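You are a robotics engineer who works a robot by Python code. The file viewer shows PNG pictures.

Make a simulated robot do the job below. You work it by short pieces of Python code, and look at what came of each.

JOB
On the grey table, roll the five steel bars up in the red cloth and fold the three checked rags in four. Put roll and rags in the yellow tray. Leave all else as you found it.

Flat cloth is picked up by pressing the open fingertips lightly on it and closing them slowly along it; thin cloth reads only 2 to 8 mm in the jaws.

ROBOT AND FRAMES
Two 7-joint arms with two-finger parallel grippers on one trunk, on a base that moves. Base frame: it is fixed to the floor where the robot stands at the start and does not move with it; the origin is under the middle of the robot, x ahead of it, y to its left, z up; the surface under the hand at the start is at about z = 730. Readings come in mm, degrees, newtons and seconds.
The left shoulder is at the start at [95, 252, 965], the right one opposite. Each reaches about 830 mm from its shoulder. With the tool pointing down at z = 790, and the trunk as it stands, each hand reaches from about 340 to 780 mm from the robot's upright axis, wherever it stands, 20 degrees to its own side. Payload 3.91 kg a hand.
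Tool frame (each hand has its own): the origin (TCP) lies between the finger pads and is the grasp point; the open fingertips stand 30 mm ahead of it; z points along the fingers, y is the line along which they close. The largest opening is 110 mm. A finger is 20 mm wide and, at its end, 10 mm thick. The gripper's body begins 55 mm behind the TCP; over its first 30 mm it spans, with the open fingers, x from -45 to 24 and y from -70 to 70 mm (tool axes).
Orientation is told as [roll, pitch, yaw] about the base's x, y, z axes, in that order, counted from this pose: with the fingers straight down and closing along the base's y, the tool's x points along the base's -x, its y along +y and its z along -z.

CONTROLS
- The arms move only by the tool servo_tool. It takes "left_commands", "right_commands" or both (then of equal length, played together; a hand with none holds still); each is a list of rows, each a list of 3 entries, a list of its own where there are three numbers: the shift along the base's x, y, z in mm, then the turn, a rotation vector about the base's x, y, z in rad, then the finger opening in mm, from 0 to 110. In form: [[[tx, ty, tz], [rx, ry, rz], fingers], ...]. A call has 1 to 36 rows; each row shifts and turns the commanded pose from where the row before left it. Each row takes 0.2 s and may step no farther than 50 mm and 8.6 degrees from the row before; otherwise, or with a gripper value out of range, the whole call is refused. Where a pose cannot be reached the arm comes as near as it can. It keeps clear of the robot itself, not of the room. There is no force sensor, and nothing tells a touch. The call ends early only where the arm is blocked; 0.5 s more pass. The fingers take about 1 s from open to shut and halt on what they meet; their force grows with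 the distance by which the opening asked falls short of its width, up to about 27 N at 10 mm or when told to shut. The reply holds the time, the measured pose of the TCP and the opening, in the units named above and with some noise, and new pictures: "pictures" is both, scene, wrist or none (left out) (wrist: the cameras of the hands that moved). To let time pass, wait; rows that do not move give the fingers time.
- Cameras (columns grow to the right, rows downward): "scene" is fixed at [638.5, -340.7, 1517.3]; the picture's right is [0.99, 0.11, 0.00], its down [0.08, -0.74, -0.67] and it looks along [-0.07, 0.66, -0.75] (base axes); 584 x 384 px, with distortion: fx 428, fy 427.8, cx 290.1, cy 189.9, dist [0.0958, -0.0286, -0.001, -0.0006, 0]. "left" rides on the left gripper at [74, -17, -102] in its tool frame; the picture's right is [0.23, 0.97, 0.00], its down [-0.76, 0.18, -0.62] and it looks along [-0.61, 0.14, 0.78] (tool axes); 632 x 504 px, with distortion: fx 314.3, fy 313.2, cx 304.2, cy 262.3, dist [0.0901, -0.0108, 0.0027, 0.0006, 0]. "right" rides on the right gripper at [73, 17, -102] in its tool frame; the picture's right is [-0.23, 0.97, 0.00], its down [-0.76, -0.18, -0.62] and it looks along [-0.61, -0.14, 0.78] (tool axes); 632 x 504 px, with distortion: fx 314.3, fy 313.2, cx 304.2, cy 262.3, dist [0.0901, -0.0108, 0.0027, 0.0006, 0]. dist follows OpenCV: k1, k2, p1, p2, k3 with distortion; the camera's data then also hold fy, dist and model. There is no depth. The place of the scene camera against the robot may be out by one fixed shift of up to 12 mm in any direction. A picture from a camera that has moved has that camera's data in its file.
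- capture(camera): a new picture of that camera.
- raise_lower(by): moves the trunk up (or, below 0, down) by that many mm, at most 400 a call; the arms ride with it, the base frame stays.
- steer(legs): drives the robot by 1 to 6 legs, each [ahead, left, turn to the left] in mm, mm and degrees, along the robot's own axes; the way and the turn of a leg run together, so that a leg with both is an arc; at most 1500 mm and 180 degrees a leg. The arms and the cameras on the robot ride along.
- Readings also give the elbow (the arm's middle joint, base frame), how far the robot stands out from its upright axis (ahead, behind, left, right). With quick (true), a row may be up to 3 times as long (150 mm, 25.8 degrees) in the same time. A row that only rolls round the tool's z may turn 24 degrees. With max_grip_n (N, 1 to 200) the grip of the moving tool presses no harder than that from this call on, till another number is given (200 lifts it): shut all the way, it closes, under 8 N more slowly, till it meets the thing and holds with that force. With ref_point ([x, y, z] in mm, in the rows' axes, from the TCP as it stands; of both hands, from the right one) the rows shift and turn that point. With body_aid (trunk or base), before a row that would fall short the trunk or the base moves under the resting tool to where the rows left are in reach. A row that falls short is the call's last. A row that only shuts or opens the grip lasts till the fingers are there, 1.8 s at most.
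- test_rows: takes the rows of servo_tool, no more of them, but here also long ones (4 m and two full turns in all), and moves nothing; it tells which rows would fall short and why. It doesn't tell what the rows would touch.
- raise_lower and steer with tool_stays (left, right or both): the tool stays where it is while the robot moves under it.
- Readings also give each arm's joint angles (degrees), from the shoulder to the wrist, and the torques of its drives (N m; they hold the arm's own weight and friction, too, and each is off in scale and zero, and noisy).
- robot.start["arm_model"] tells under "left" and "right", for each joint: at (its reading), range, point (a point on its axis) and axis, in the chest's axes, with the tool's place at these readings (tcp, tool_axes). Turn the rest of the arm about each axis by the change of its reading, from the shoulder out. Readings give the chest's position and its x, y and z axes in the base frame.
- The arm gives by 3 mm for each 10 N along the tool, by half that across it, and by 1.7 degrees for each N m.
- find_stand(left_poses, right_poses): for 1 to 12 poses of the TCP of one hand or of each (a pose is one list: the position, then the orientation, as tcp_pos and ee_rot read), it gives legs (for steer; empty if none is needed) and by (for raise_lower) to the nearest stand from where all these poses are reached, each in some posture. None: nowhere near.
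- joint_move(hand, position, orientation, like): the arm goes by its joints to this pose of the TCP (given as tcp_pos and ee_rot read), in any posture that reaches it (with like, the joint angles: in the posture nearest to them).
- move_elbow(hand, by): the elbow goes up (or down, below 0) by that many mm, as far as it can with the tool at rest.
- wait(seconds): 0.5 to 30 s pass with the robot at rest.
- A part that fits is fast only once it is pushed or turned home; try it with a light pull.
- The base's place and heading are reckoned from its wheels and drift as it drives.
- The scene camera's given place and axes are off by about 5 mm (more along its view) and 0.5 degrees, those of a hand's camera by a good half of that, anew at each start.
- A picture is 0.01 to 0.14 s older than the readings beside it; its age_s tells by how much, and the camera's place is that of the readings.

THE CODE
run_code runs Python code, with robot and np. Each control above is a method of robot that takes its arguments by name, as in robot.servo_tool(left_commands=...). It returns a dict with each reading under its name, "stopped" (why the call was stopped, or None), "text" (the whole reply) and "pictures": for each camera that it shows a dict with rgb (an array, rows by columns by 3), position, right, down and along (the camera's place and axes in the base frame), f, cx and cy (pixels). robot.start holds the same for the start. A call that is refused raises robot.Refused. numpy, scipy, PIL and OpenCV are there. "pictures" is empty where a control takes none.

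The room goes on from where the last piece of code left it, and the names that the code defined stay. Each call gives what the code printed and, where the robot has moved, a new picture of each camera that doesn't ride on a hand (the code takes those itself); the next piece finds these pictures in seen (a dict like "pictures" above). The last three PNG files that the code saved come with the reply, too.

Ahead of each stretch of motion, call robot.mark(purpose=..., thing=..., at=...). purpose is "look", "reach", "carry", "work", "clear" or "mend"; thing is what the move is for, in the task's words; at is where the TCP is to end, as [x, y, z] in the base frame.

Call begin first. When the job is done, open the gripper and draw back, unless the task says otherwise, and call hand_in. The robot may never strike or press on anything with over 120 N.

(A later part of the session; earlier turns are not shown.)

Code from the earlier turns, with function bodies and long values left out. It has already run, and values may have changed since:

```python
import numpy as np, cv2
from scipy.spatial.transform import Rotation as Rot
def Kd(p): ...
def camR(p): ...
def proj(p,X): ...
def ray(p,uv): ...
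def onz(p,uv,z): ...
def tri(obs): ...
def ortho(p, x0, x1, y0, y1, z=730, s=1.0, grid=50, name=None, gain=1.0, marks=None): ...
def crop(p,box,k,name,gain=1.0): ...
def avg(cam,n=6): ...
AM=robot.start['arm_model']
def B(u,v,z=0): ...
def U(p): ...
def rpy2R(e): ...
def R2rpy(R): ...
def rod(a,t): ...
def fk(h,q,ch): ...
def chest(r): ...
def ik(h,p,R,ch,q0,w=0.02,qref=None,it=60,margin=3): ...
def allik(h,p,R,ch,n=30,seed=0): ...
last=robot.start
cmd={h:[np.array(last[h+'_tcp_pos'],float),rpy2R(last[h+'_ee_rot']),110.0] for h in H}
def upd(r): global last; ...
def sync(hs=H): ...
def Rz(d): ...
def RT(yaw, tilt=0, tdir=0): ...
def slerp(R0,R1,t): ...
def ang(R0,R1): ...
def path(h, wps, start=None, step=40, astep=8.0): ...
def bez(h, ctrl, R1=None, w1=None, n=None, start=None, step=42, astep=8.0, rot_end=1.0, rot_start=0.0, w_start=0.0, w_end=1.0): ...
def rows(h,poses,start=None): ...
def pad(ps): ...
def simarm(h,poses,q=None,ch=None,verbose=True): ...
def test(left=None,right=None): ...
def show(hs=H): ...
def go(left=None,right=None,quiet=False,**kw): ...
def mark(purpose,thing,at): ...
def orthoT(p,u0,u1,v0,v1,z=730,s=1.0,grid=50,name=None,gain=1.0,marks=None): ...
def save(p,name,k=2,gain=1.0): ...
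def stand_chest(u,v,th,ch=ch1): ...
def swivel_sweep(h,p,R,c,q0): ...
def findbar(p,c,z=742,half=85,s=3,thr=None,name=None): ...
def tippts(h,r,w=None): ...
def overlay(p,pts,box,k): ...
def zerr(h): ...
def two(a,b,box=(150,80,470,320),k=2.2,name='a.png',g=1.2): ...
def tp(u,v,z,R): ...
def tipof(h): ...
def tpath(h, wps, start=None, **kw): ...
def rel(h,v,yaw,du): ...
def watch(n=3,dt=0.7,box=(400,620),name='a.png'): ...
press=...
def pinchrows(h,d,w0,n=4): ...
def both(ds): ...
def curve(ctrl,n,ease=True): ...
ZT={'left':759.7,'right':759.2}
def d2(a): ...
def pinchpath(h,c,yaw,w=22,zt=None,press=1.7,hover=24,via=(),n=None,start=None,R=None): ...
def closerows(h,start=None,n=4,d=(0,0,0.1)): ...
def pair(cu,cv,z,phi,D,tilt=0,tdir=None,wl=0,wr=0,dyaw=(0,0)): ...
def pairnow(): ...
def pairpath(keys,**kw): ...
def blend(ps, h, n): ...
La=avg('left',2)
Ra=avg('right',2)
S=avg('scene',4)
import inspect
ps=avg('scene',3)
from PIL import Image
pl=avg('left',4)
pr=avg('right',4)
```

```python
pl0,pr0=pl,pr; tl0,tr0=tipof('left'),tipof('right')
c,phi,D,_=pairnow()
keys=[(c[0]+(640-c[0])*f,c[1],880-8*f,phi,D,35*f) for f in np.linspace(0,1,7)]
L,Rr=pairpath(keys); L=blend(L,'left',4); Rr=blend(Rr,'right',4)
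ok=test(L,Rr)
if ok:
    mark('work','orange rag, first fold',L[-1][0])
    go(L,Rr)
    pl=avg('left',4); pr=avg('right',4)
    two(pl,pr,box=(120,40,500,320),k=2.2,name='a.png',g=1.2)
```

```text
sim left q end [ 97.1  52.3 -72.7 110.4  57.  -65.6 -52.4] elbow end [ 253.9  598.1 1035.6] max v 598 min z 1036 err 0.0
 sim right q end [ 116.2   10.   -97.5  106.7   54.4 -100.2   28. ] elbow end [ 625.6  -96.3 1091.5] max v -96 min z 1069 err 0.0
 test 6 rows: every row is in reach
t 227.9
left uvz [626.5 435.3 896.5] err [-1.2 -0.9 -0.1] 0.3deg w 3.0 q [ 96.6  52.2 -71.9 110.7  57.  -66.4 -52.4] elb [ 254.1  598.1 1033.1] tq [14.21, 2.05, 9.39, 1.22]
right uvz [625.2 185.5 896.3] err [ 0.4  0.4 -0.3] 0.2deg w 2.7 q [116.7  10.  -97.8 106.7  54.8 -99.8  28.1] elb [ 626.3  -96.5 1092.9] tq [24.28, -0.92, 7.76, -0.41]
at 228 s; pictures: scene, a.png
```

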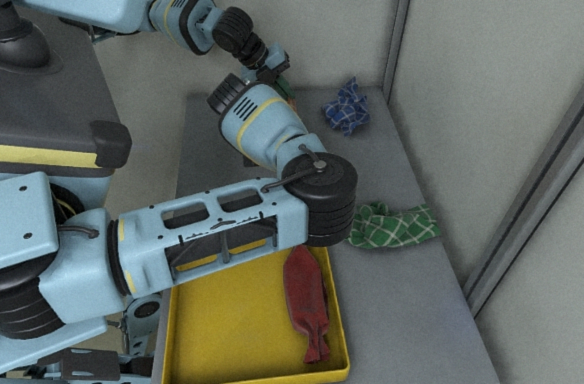

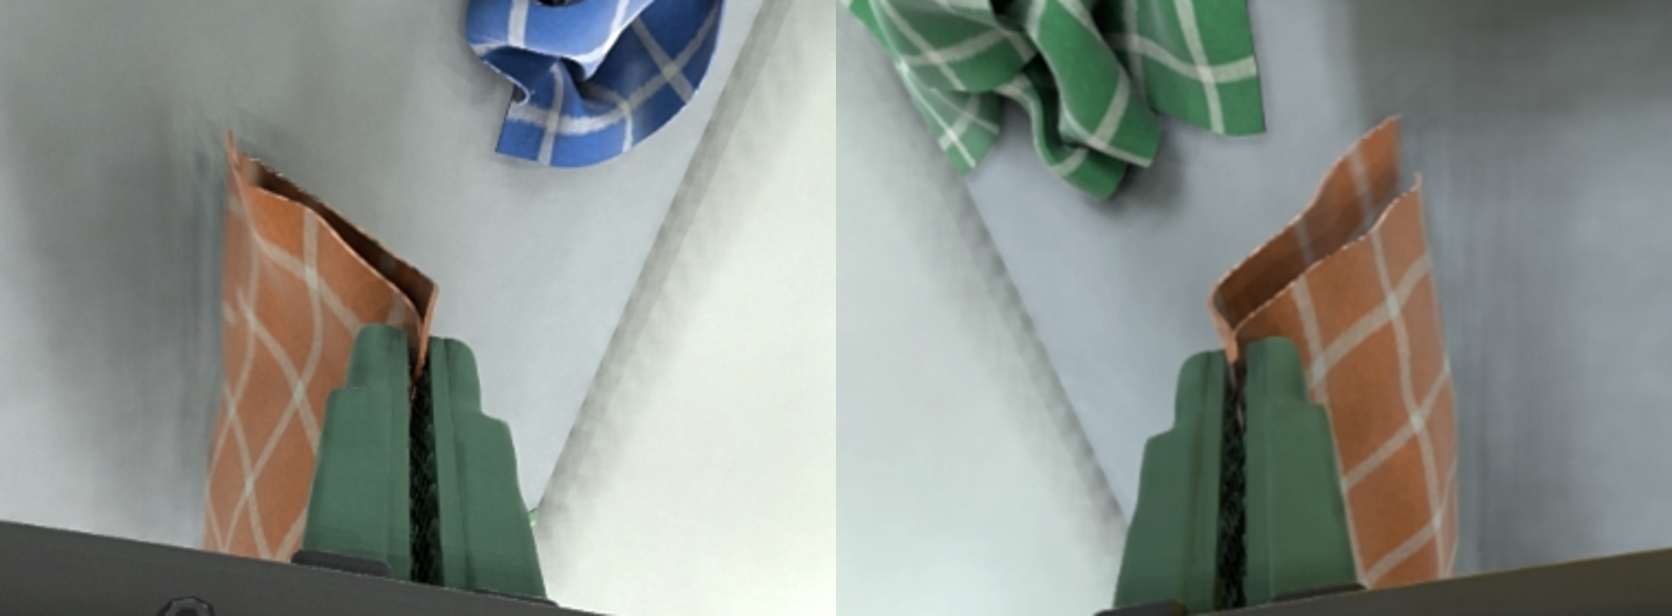

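```python
pl=avg('left',4); pr=avg('right',4)
two(pl,pr,box=(200,70,420,290),k=3.6,name='a.png',g=1.2)
def px(x,y,side): return (120+(x-(836 if side else 0))/2.2,40+y/2.2)
def onu(p,uv,u):
    a=U(onz(p,uv,700)); o=U(p['position']); d=a-o; return o+d*(u-o[0])/d[0]
for nm,p,uv in (('Lnear',pl,px(230,130,0)),('Lfar',pl,px(243,155,0)),('Rfar',pr,px(1398,115,1)),('Rnear',pr,px(1420,175,1))):
    print(nm,[onu(p,uv,u).round(0) for u in (636,642,648)])
print(tipof('left'),tipof('right'))
```

```text
Lnear [array([636., 461., 797.]), array([642., 457., 783.]), array([648., 454., 770.])]
Lfar [array([636., 458., 804.]), array([642., 454., 791.]), array([648., 450., 779.])]
Rfar [array([636., 154., 800.]), array([642., 157., 789.]), array([648., 160., 777.])]
Rnear [array([636., 171., 792.]), array([642., 175., 779.]), array([648., 179., 767.])]
[644.9 435.5 872. ] [642.1 184.4 872. ]
at 229 s; pictures: a.png
```

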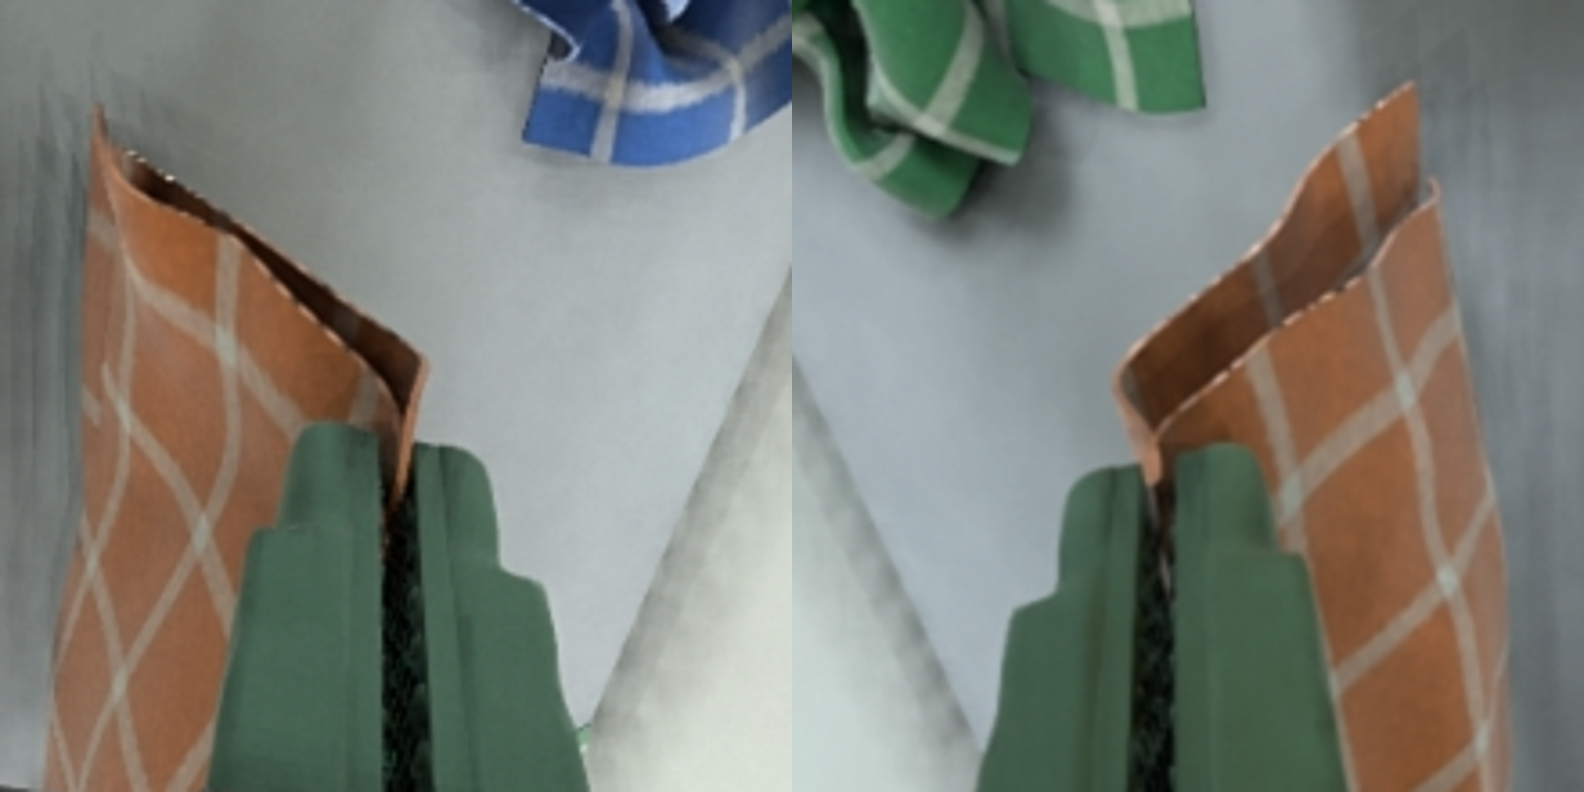

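```python
c,phi,D,_=pairnow()
ks=[(640,872,35),(636,858,35),(628,843,36),(614,826,37),(596,808,38),(576,790,39),(555,773,40),(534,759,41),(514,749,42),(497,745,42),(490,744.5,42)]
keys=[(u,c[1]+ (u-640)*-0.04,z,phi,D,t) for u,z,t in ks]
L,Rr=pairpath(keys); L=blend(L,'left',4); Rr=blend(Rr,'right',4)
ok=test(L,Rr)
```

```text
sim left q end [ 68.3  72.7 -76.7 128.9  18.7 -43.4 -31.1] elbow end [ 112.8  615.2 1017. ] max v 615 min z 1006 err 0.1
 sim right q end [  99.3   -8.5 -114.   107.    39.9 -111.3   52.5] elbow end [562.1  -7.3 989.6] max v -7 min z 990 err 0.1
 test 10 rows: every row is in reach
at 229 s; pictures: scene
```

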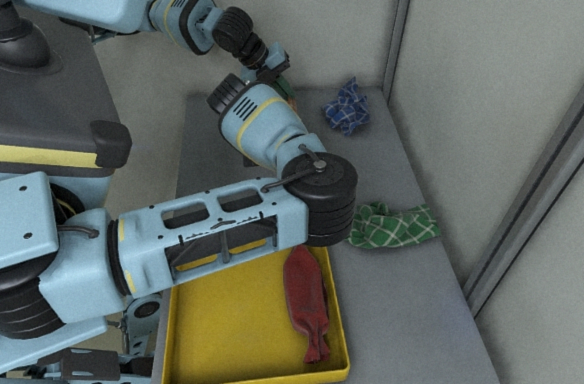

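```python
for uend,T,dv in ((505,40,0),(505,36,0),(505,40,-6)):
    ks=[(640,872,35),(638,858,35),(631,843,35),(618,826,36),(601,808,37),(582,790,38),(562,773,39),(542,759,40),(524,749,40),(510,745,40),(uend,744.5,40)]
    keys=[(u,c[1]+dv*(640-u)/135,z,phi,D,min(t,T)) for u,z,t in ks]
    L,Rr=pairpath(keys); L=blend(L,'left',4); Rr=blend(Rr,'right',4)
    simarm('left',L)
```

```text
sim left q end [ 71.4  69.4 -77.2 127.2  23.9 -46.8 -34.3] elbow end [ 131.   613.4 1008.8] max v 613 min z 1003 err 0.1
 sim left q end [ 74.7  68.4 -78.  126.6  30.8 -50.3 -38.2] elbow end [ 140.8  613.9 1010.4] max v 614 min z 1005 err 0.1
 sim left q end [ 71.3  68.8 -77.3 127.8  23.1 -47.9 -33.6] elbow end [ 133.6  612.5 1005.9] max v 613 min z 1001 err 0.1
at 229 s; pictures: none, as the robot has not moved
```

```python
from scipy.optimize import least_squares
def qelb(h,dz,q=None,pose=None):
    q=np.array(last[h+'_joint angles']) if q is None else q; ch=chest(last)
    p,R,pts,ax=fk(h,q,ch); z=pts[3][2]+dz
    def f(x):
        pp,RR,pt,_=fk(h,x,ch); return np.r_[pp-p,300*Rot.from_matrix(RR@R.T).as_rotvec(),0.3*(pt[3][2]-z)]
    rg=AM[h]['rg']; r=least_squares(f,np.clip(q,rg[:,0]+1,rg[:,1]-1),bounds=(rg[:,0]+0.5,rg[:,1]-0.5))
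    return r.x,U(fk(h,r.x,ch)[2][3]),np.abs(r.fun).max()
ks=[(640,872,35),(638,858,35),(631,843,35),(618,826,36),(601,808,37),(582,790,38),(562,773,39),(542,759,40),(524,749,40),(510,745,40),(502,744.5,40)]
keys=[(u,c[1],z,phi,D,t) for u,z,t in ks]
L,Rr=pairpath(keys); L=blend(L,'left',4); Rr=blend(Rr,'right',4)
for dz in (0,-30,-60):
    q,e,er=qelb('left',dz); print(dz,q,e,er); simarm('left',L,q=q)
```

```text
0 [ 96.6  52.2 -71.9 110.7  57.  -66.4 -52.4] [ 254.   597.6 1033.1] 3.7535697208454186e-14
 sim left q end [ 71.1  69.9 -77.2 127.6  23.5 -46.7 -34. ] elbow end [ 128.7  613.7 1009.9] max v 614 min z 1003 err 0.0
-30 [ 88.2  49.9 -60.9 110.7  54.5 -71.5 -56.1] [ 252.8  588.8 1003.1] 3.410605131648481e-13
 sim left q end [ 60.3  68.5 -64.7 127.6  25.3 -48.5 -39.4] elbow end [117.4 607.  991.8] max v 607 min z 980 err 0.0
-60 [ 80.7  46.5 -50.6 110.7  51.6 -76.7 -60.2] [253.  575.9 973.1] 3.410605131648481e-13
 sim left q end [ 49.4  65.9 -51.7 127.6  27.2 -50.8 -45.6] elbow end [105.1 596.7 969.8] max v 597 min z 952 err 0.0
at 229 s; pictures: none, as the robot has not moved
```

```python
mark('work','orange rag, first fold',L[-1][0])
r=robot.move_elbow(hand='left',by=-60); upd(r); show(['left'])
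ok=test(L,Rr)
q,E,_=simarm('left',L,verbose=False)
if ok and E[:,1].max()<604:
    go(L,Rr)
    pl=avg('left',3); pr=avg('right',3)
    two(pl,pr,box=(60,20,560,320),k=1.7,name='a.png',g=1.2)
```

```text
left uvz [626.2 435.6 896.4] err [-1.5 -0.6 -0.2] 0.2deg w 3.0 q [ 81.4  47.  -51.7 110.8  51.8 -76.  -59.9] elb [252.2 577.9 976. ] tq [14.15, 2.87, 8.16, 2.59]
 sim left q end [ 50.6  66.3 -53.2 127.6  27.  -50.6 -44.9] elbow end [106.5 598.2 972.3] max v 598 min z 955 err 0.0
 sim right q end [ 100.1   -5.5 -112.9  108.4   40.4 -109.1   50.9] elbow end [572.7 -21.5 993.4] max v -21 min z 993 err 0.1
 test 10 rows: every row is in reach
t 232.6
left uvz [486.9 435.  767.7] err [-0.8 -1.3  0.2] 0.2deg w 3.0 q [ 50.4  66.2 -53.  127.8  27.3 -50.8 -45.2] elb [106.1 597.8 971.9] tq [7.37, 9.05, 7.13, 3.03]
right uvz [485.5 185.1 767.8] err [ 0.7 -0.1  0.3] 0.4deg w 2.7 q [ 103.    -6.6 -114.9  108.4   43.4 -106.7   53. ] elb [ 574.2  -14.9 1008.1] tq [18.09, -1.9, 7.95, 2.23]
at 233 s; pictures: scene, a.png
```

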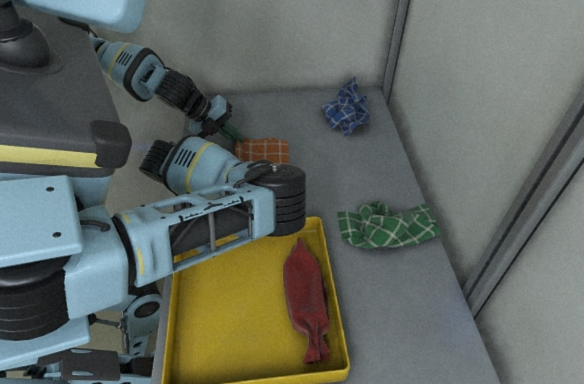

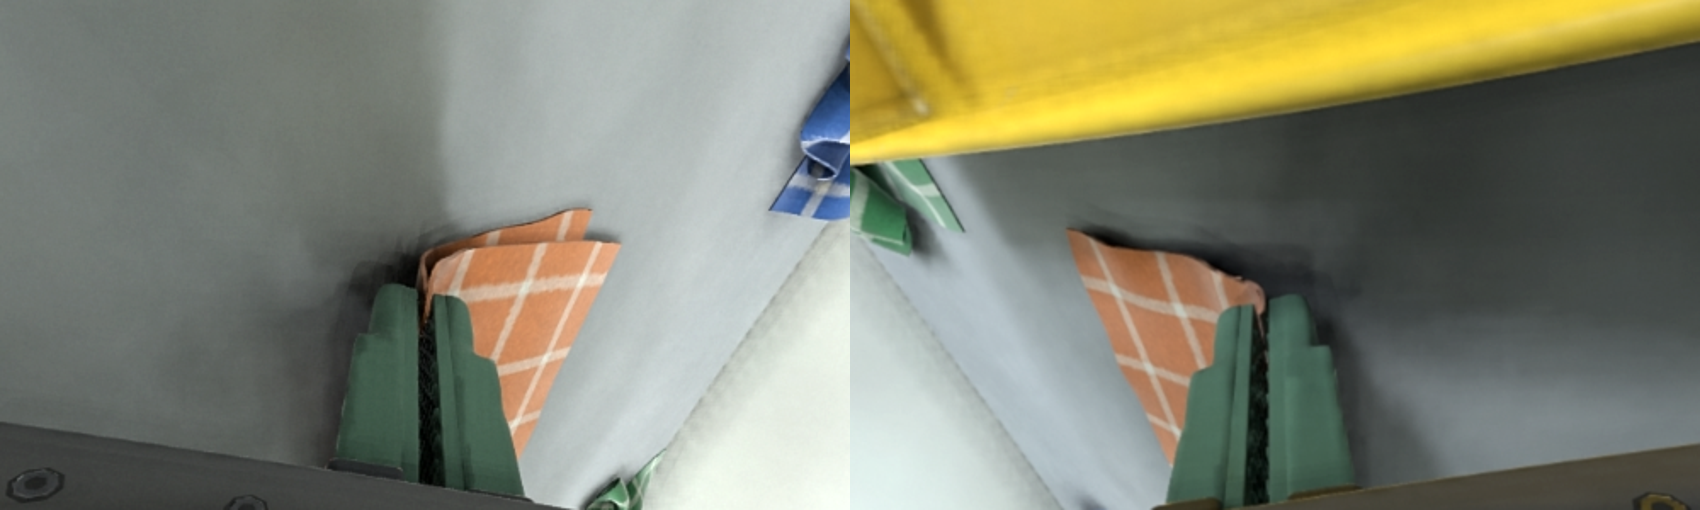

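```python
c,phi,D,_=pairnow()
L=[];Rr=[]
for u,z,w in ((500,745,10),(497,746,18),(492,747,20),(478,753,20),(468,772,24)):
    a,b=pair(u,c[1],z,phi,D,40,wl=w,wr=w); L.append(a); Rr.append(b)
L+=bez('left',[B(462,430,850),B(520,370,865),B(548,316,850)],RT(0),64,n=13,start=L[-1])
Rr+=bez('right',[B(460,185,880),B(600,60,930),B(745,-150,930)],RT(90),50,n=13,start=Rr[-1],rot_end=0.6)
ok=test(L,Rr)
```

```text
sim left q end [  79.    26.6  -52.5  109.3   59.4 -114.5   44.6] elbow end [326.2 498.2 926.6] max v 609 min z 911 err 0.1
 sim right q end [109.5  64.2 -76.3 103.6  87.2 -96.  -31.8] elbow end [ 558.5 -394.  1089.6] max v 2 min z 1004 err 0.0
 test 18 rows: every row is in reach
at 233 s; pictures: scene
```

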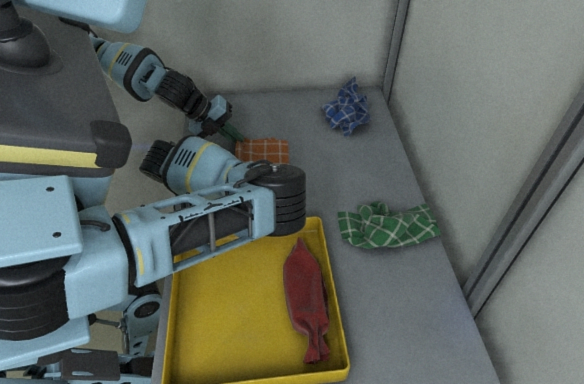

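```python
L=[];Rr=[]
for u,z,w,dv in ((500,745,10,0),(497,746,18,0),(492,747,20,0),(481,753,20,-2),(476,772,24,-12)):
    a,b=pair(u,c[1],z,phi,D,40,wl=w,wr=w); L.append((a[0]+B(0,dv,0),a[1],a[2])); Rr.append(b)
L+=bez('left',[B(478,395,835),B(520,345,855),B(552,316,840)],RT(0),64,n=13,start=L[-1])
Rr+=bez('right',[B(475,170,880),B(600,40,930),B(745,-150,930)],RT(90),50,n=13,start=Rr[-1],rot_end=0.6)
ok=test(L,Rr); q,E,_=simarm('left',L,verbose=False); print(E[:,1].round(0))
if ok and E[:,1].max()<605:
    mark('clear','orange rag',L[4][0]); go(L[:5],Rr[:5],quiet=True)
    mark('reach','orange rag, middle of the doubled strip',L[-1][0]); go(L[5:],Rr[5:])
    pl=avg('left',3); ps=avg('scene',4)
    orthoT(ps,400,750,130,500,z=732,s=2.2,name='a.png',gain=1.3); crop(pl,(0,0,632,400),2,'b.png',1.1)
```

```text
sim left q end [  77.2   25.5  -51.4  108.    56.8 -114.5   42.6] elbow end [324.3 491.5 917.6] max v 605 min z 894 err 0.1
 sim right q end [111.   64.4 -78.2 103.6  87.7 -95.3 -31.8] elbow end [ 558.5 -394.4 1093. ] max v -2 min z 1005 err 0.0
 test 18 rows: every row is in reach
[598. 599. 600. 603. 605. 601. 594. 586. 576. 564. 551. 536. 520. 517. 515. 509. 501. 491.]
at 233 s; pictures: scene
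```

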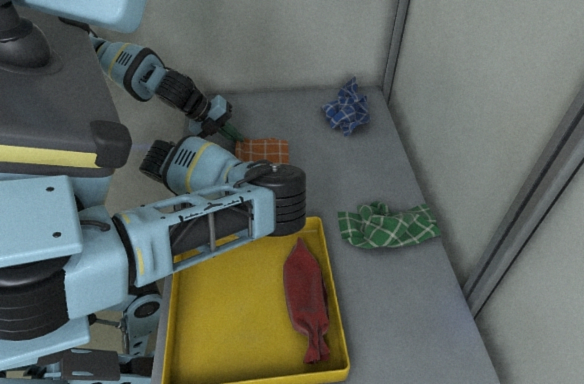

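```python
L=[];Rr=[]
for u,z,w,dv in ((500,745,10,0),(497,746,18,0),(492,747,20,0),(482,752,20,-3),(479,768,24,-22)):
    a,b=pair(u,c[1],z,phi,D,40,wl=w,wr=w); L.append((a[0]+B(0,dv,0),a[1],a[2])); Rr.append(b)
L+=bez('left',[B(480,385,830),B(520,340,852),B(552,316,840)],RT(0),64,n=13,start=L[-1])
Rr+=bez('right',[B(475,170,880),B(600,40,930),B(745,-150,930)],RT(90),50,n=13,start=Rr[-1],rot_end=0.6)
ok=test(L,Rr); q,E,_=simarm('left',L,verbose=False); print(E[:,1].round(0))
if ok and E[:,1].max()<604:
    mark('clear','orange rag',L[4][0]); go(L[:5],Rr[:5],quiet=True)
    mark('reach','orange rag, middle of the doubled strip',L[-1][0]); go(L[5:],Rr[5:])
    pl=avg('left',3); ps=avg('scene',4)
    orthoT(ps,400,750,130,500,z=732,s=2.2,name='a.png',gain=1.3); crop(pl,(0,0,632,400),2,'b.png',1.1)
```

```text
sim left q end [  77.2   25.5  -51.4  108.    56.8 -114.5   42.6] elbow end [324.3 491.5 917.6] max v 602 min z 887 err 0.1
 sim right q end [111.1  64.4 -78.4 103.6  87.8 -95.2 -31.8] elbow end [ 558.5 -394.4 1093.3] max v -3 min z 1005 err 0.0
 test 18 rows: every row is in reach
[598. 599. 600. 602. 601. 596. 589. 580. 569. 557. 544. 529. 513. 515. 513. 508. 500. 492.]
t 237.2
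left uvz [551.  315.2 839.9] err [-1.  -0.8 -0.1] 0.5deg w 63.9 q [  82.    28.6  -57.8  108.1   62.1 -109.7   46.1] elb [328.1 507.9 940.1] tq [14.25, 0.56, 7.61, 3.33]
right uvz [ 745.9 -150.4  929.8] err [ 0.9 -0.4 -0.2] 0.2deg w 49.8 q [127.2  64.5 -98.8 103.3  93.2 -87.9 -31.9] elb [ 557.8 -394.9 1129.8] tq [20.25, -1.45, 9.23, 0.01]
at 237 s; pictures: scene, a.png, b.png
```

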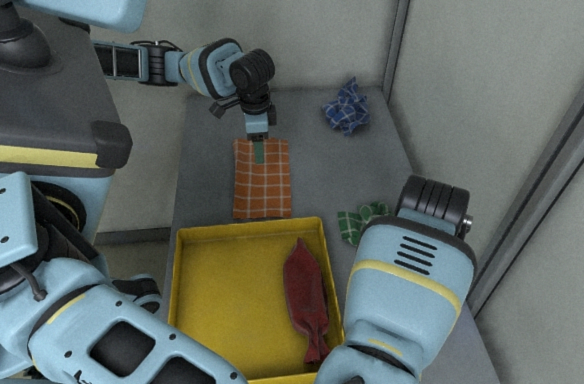

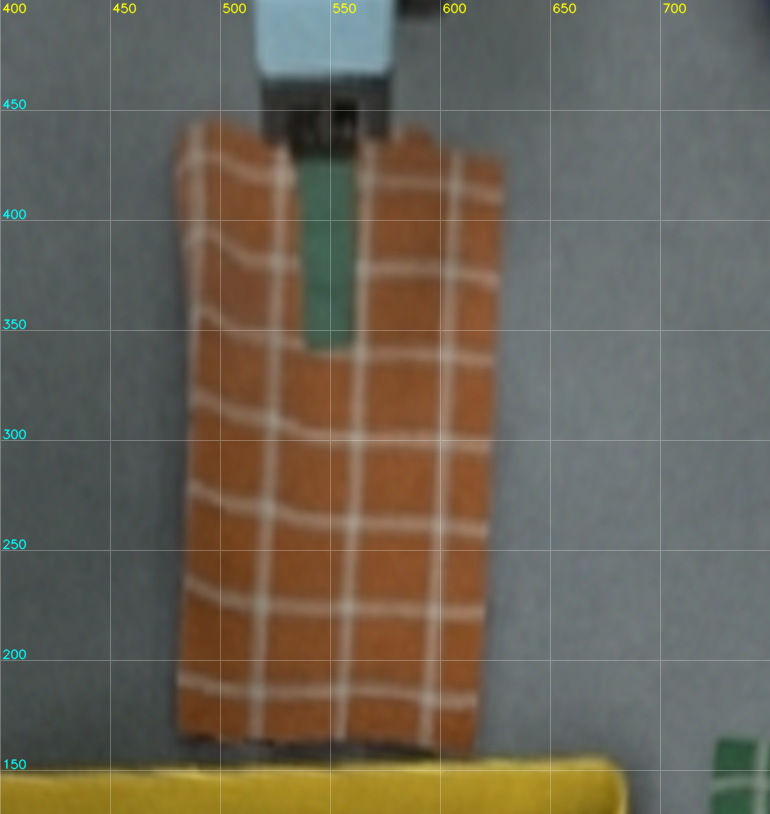

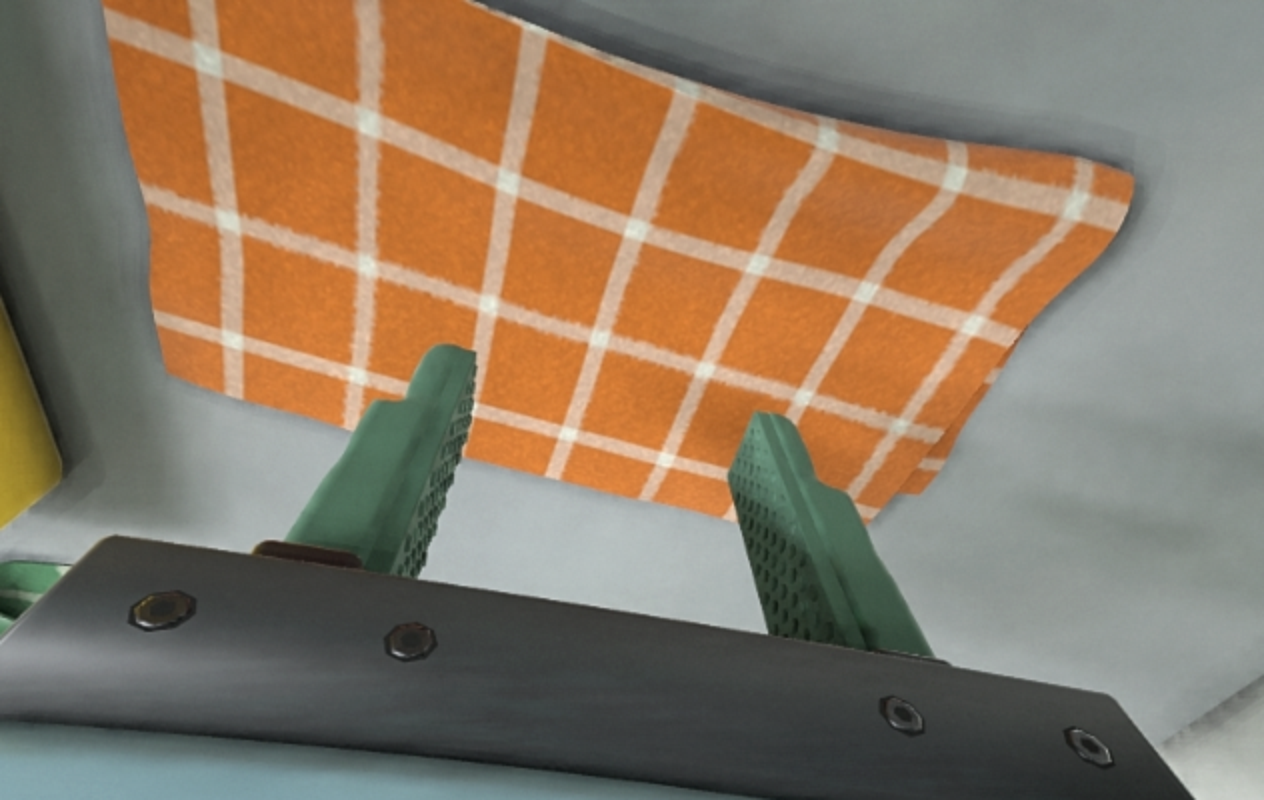

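```python
orthoT(pl,440,680,150,480,z=732,s=3,name='a.png',gain=1.1)
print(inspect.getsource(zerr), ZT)
```

```text
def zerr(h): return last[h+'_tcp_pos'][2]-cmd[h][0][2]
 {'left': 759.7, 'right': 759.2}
at 237 s; pictures: a.png
```

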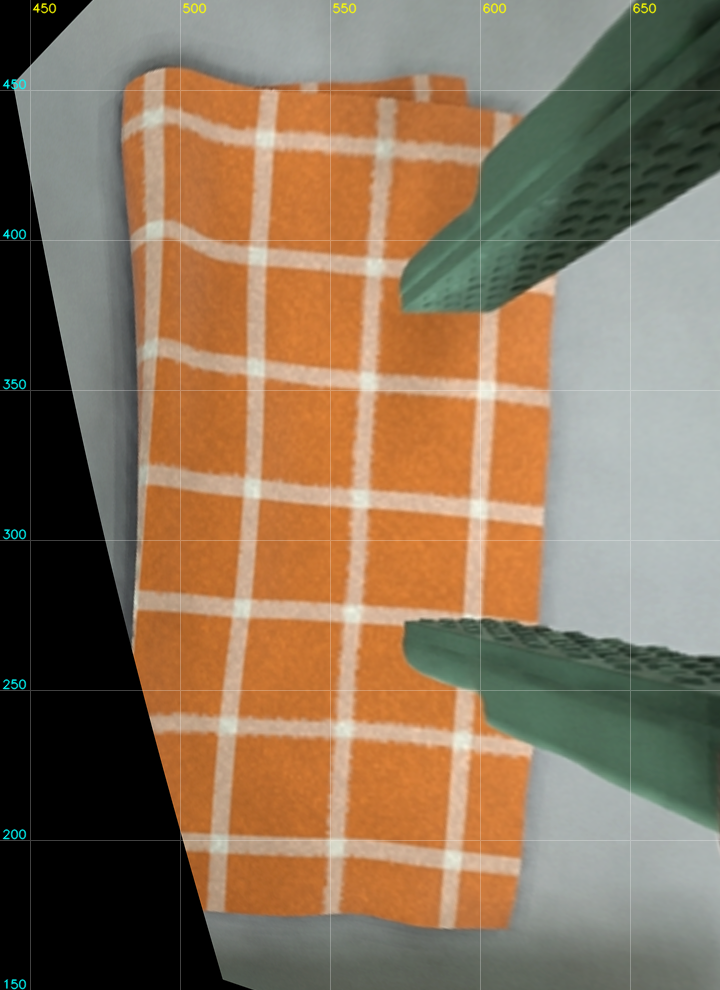

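```python
R=RT(-3.5); cpt=(548,313.5)
P=path('left',[(tp(*cpt,775,R),R,60,1),(tp(*cpt,750,R),R,60,1),(None,None,60,1),(tp(*cpt,736,R),R,60,1),(tp(*cpt,729.6,R),R,60,1),(None,None,60,1)])
mark('reach','orange rag, middle of the doubled strip',P[-1][0])
if test(P):
    go(P); print('zerr',zerr('left'))
    press(['left']); print('zerr',zerr('left'))
```

```text
sim left q end [  76.1   29.2  -63.1  103.6   54.6 -100.    39.3] elbow end [307.2 503.3 913.3] max v 508 min z 913 err 0.1
 test 6 rows: every row is in reach
t 238.5
left uvz [547.3 313.2 760.8] err [-0.7 -0.3  1.2] 0.2deg w 60.0 q [ 81.2  31.2 -69.7 104.   58.9 -95.8  42.2] elb [314.1 515.8 934.1] tq [12.48, 0.89, 6.84, 3.03]
zerr 1.1999999999999318
zerr 1.1999999999999318
at 238 s; pictures: scene
```

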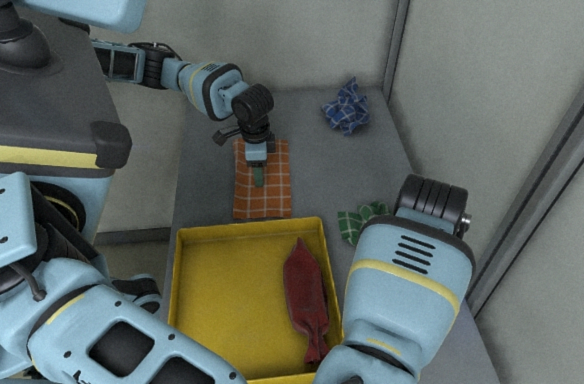

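```python
mark('work','orange rag, second fold',cmd['left'][0])
P=closerows('left',n=8,d=B(-9,0.5,-0.6))
go(P); print('zerr',zerr('left'))
pl=avg('left',3); crop(pl,(60,20,580,330),2.2,'a.png',1.1)
ps=avg('scene',3); crop(ps,(200,100,330,240),6,'b.png',1.3)
```

```text
t 240.3
left uvz [539.7 312.4 761.1] err [ 0.7 -1.6  2.1] 0.3deg w 2.7 q [ 80.7  32.  -69.7 105.7  58.7 -96.1  42.9] elb [310.6 518.3 933. ] tq [11.57, 0.43, 5.6, 2.47]
zerr 2.1000000000000227
at 240 s; pictures: scene, a.png, b.png
```

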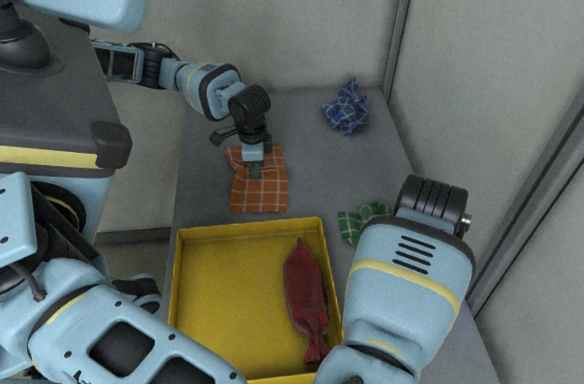

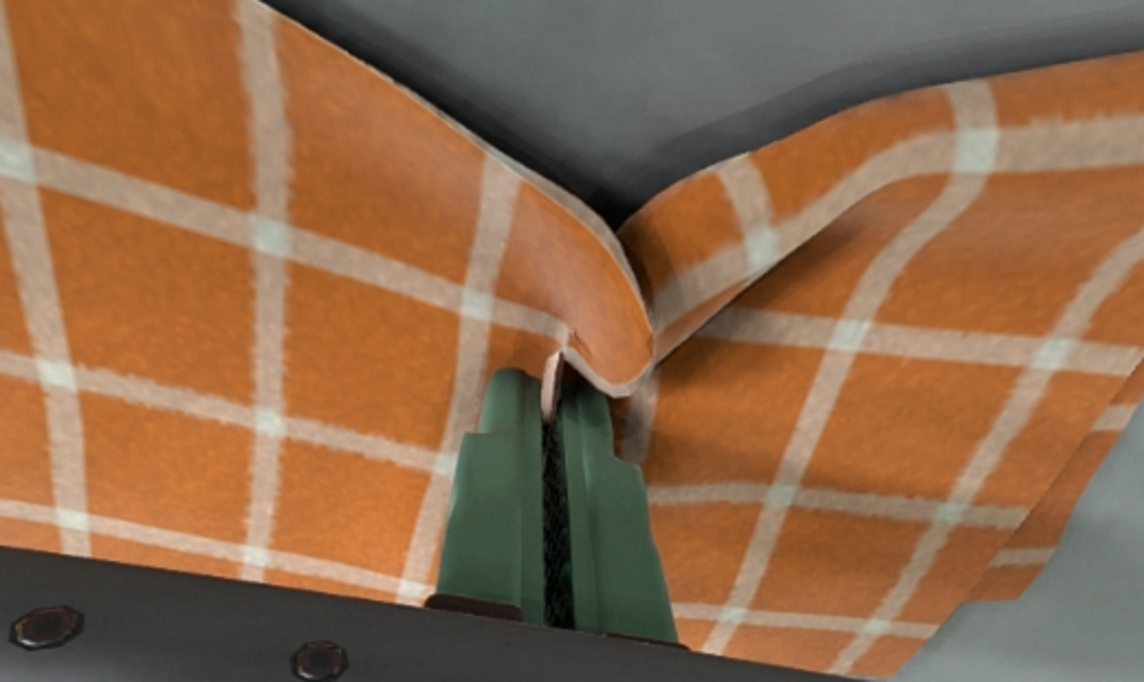

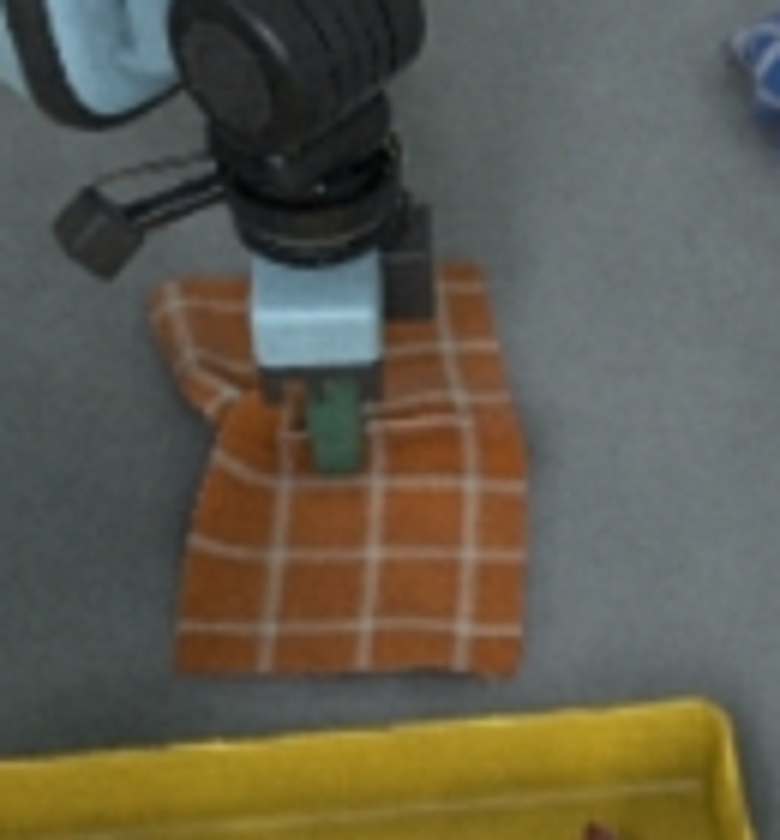

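```python
pl=avg('left',4)
orthoT(pl,440,680,150,480,z=732,s=3,name='a.png',gain=1.1)
crop(pl,(260,130,400,260),8,'b.png',1.3)
ps=avg('scene',8);orthoT(ps,440,680,130,460,z=732,s=3,name='c.png',gain=1.4)
```

```text
at 240 s; pictures: a.png, b.png, c.png
```

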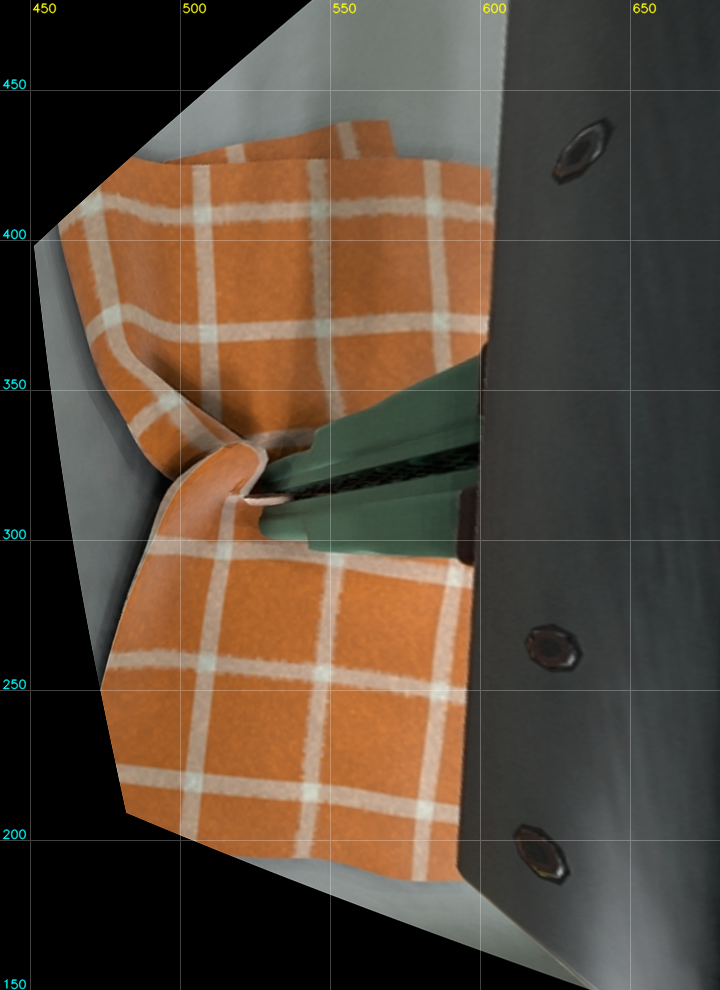

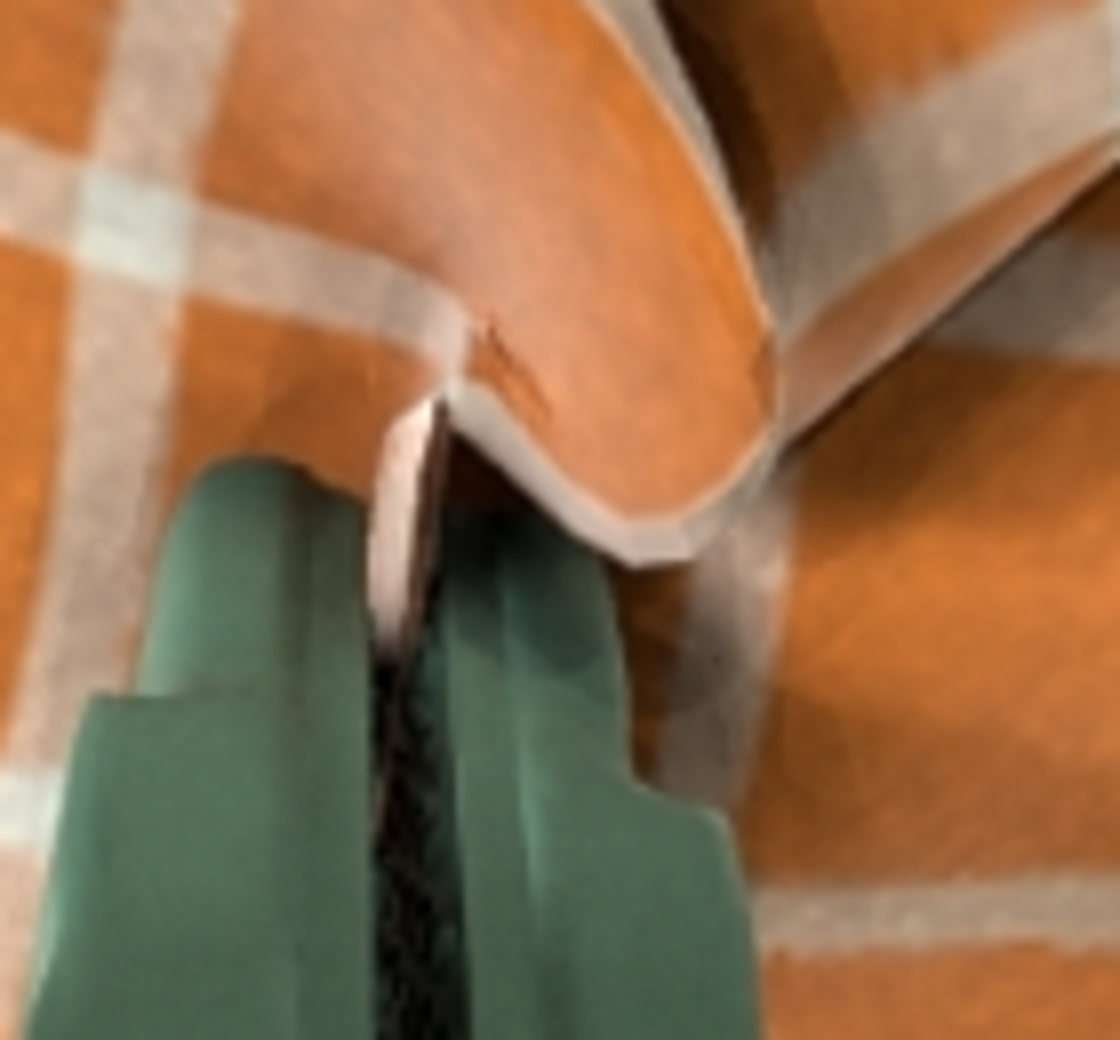

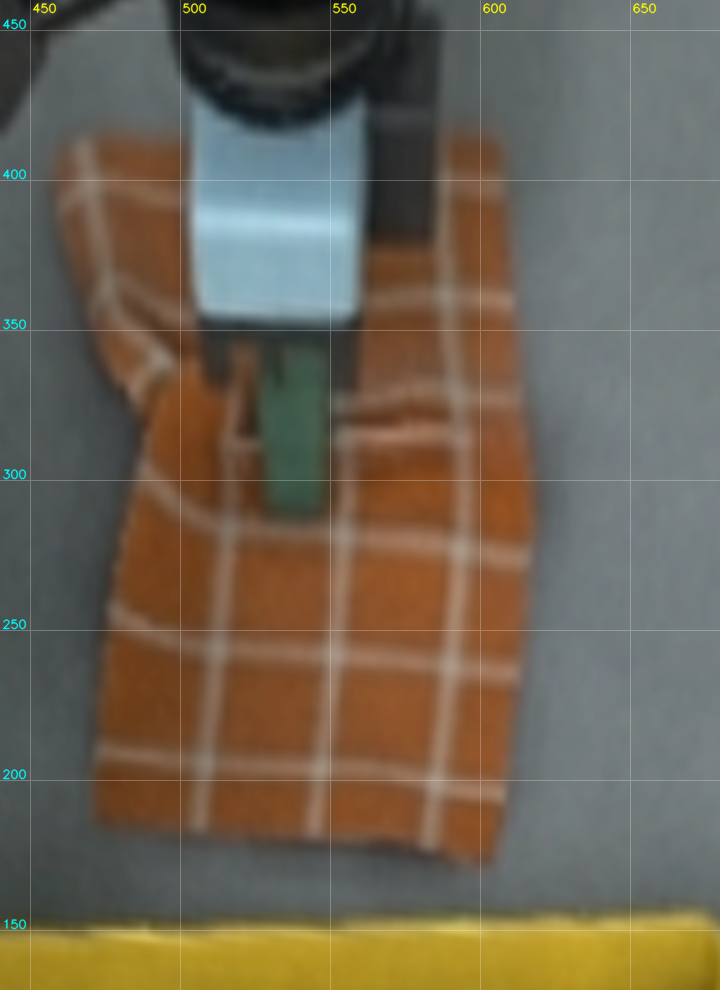

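```python
p0=cmd['left'][0]
P=path('left',[(p0+[0,0,12],None,0,1),(p0+[0,0,32],None,0,1),(p0+[0,0,58],None,0,1)])
go(P)
pl=avg('left',3); crop(pl,(60,20,580,330),2.2,'a.png',1.1)
ps=avg('scene',6); crop(ps,(200,100,330,240),6,'b.png',1.3)
```

```text
t 241.3
left uvz [537.8 312.6 816.9] err [-1.2 -1.4 -0.1] 0.2deg w 2.4 q [  84.6   32.2  -66.   110.1   63.9 -102.8   45.6] elb [320.1 524.7 951.9] tq [14.01, 0.08, 7.62, 2.72]
at 241 s; pictures: scene, a.png, b.png
```

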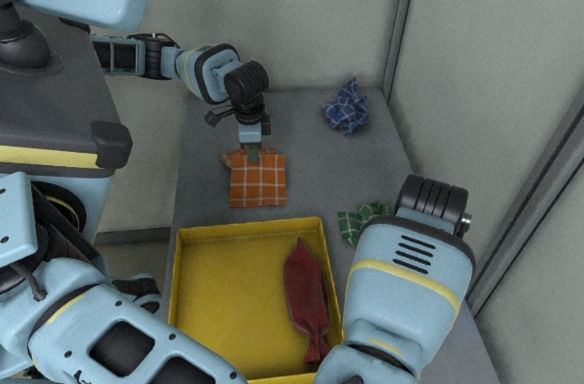

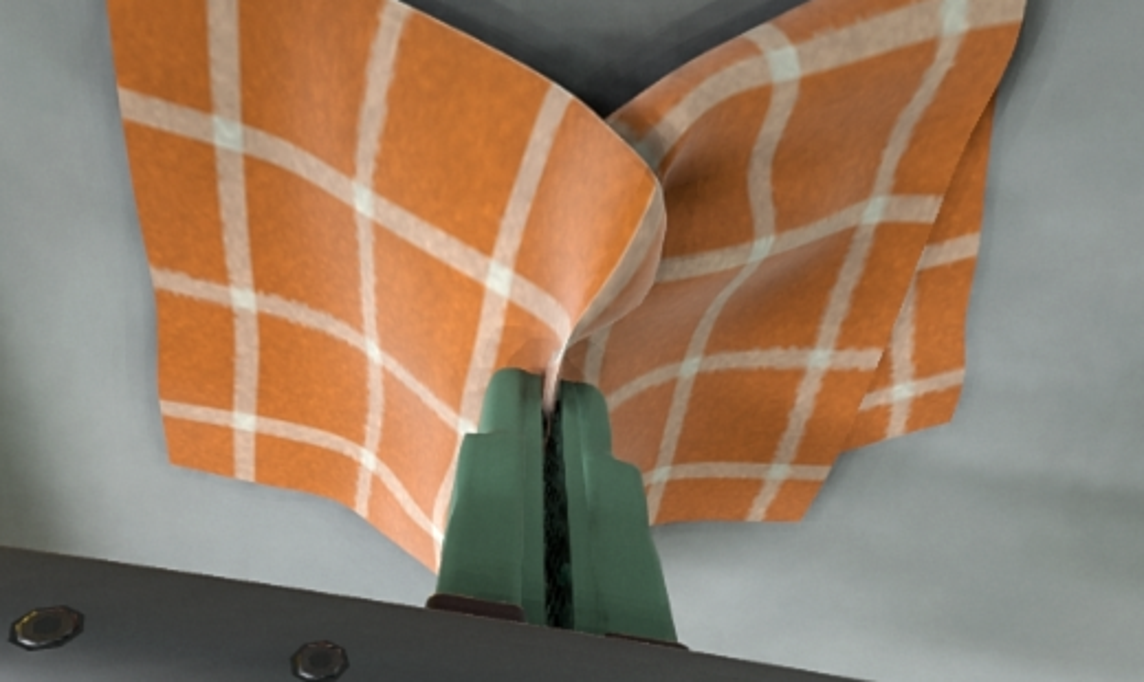

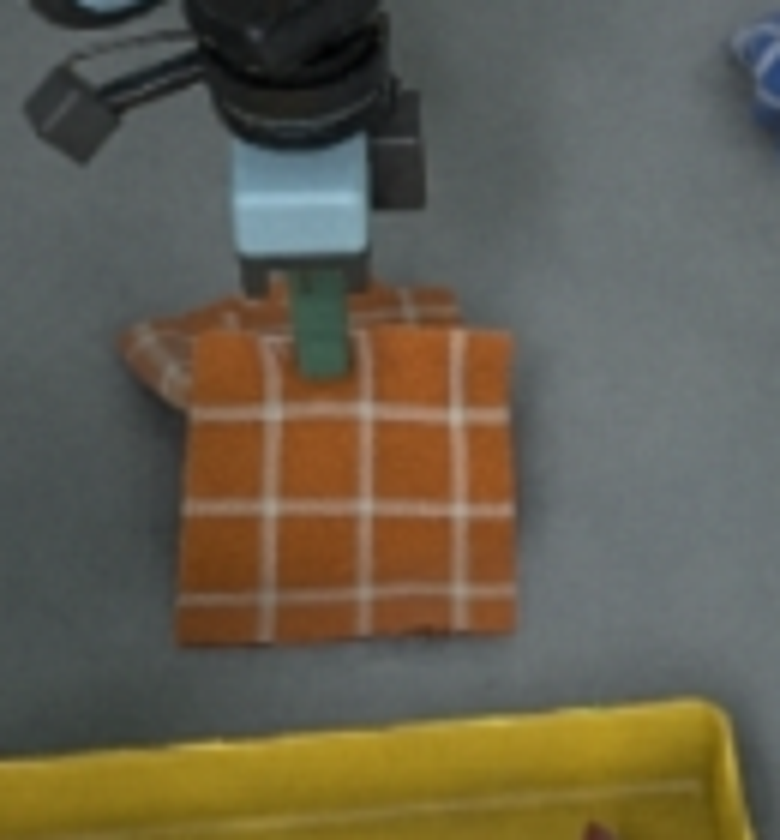

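```python
pl=avg('left',4)
orthoT(pl,430,680,170,480,z=732,s=3,name='a.png',gain=1.1)
ps=avg('scene',8);orthoT(ps,430,680,170,480,z=732,s=3,name='c.png',gain=1.4)
crop(pl,(0,0,632,400),2,'b.png',1.1)
```

```text
at 241 s; pictures: a.png, c.png, b.png
```

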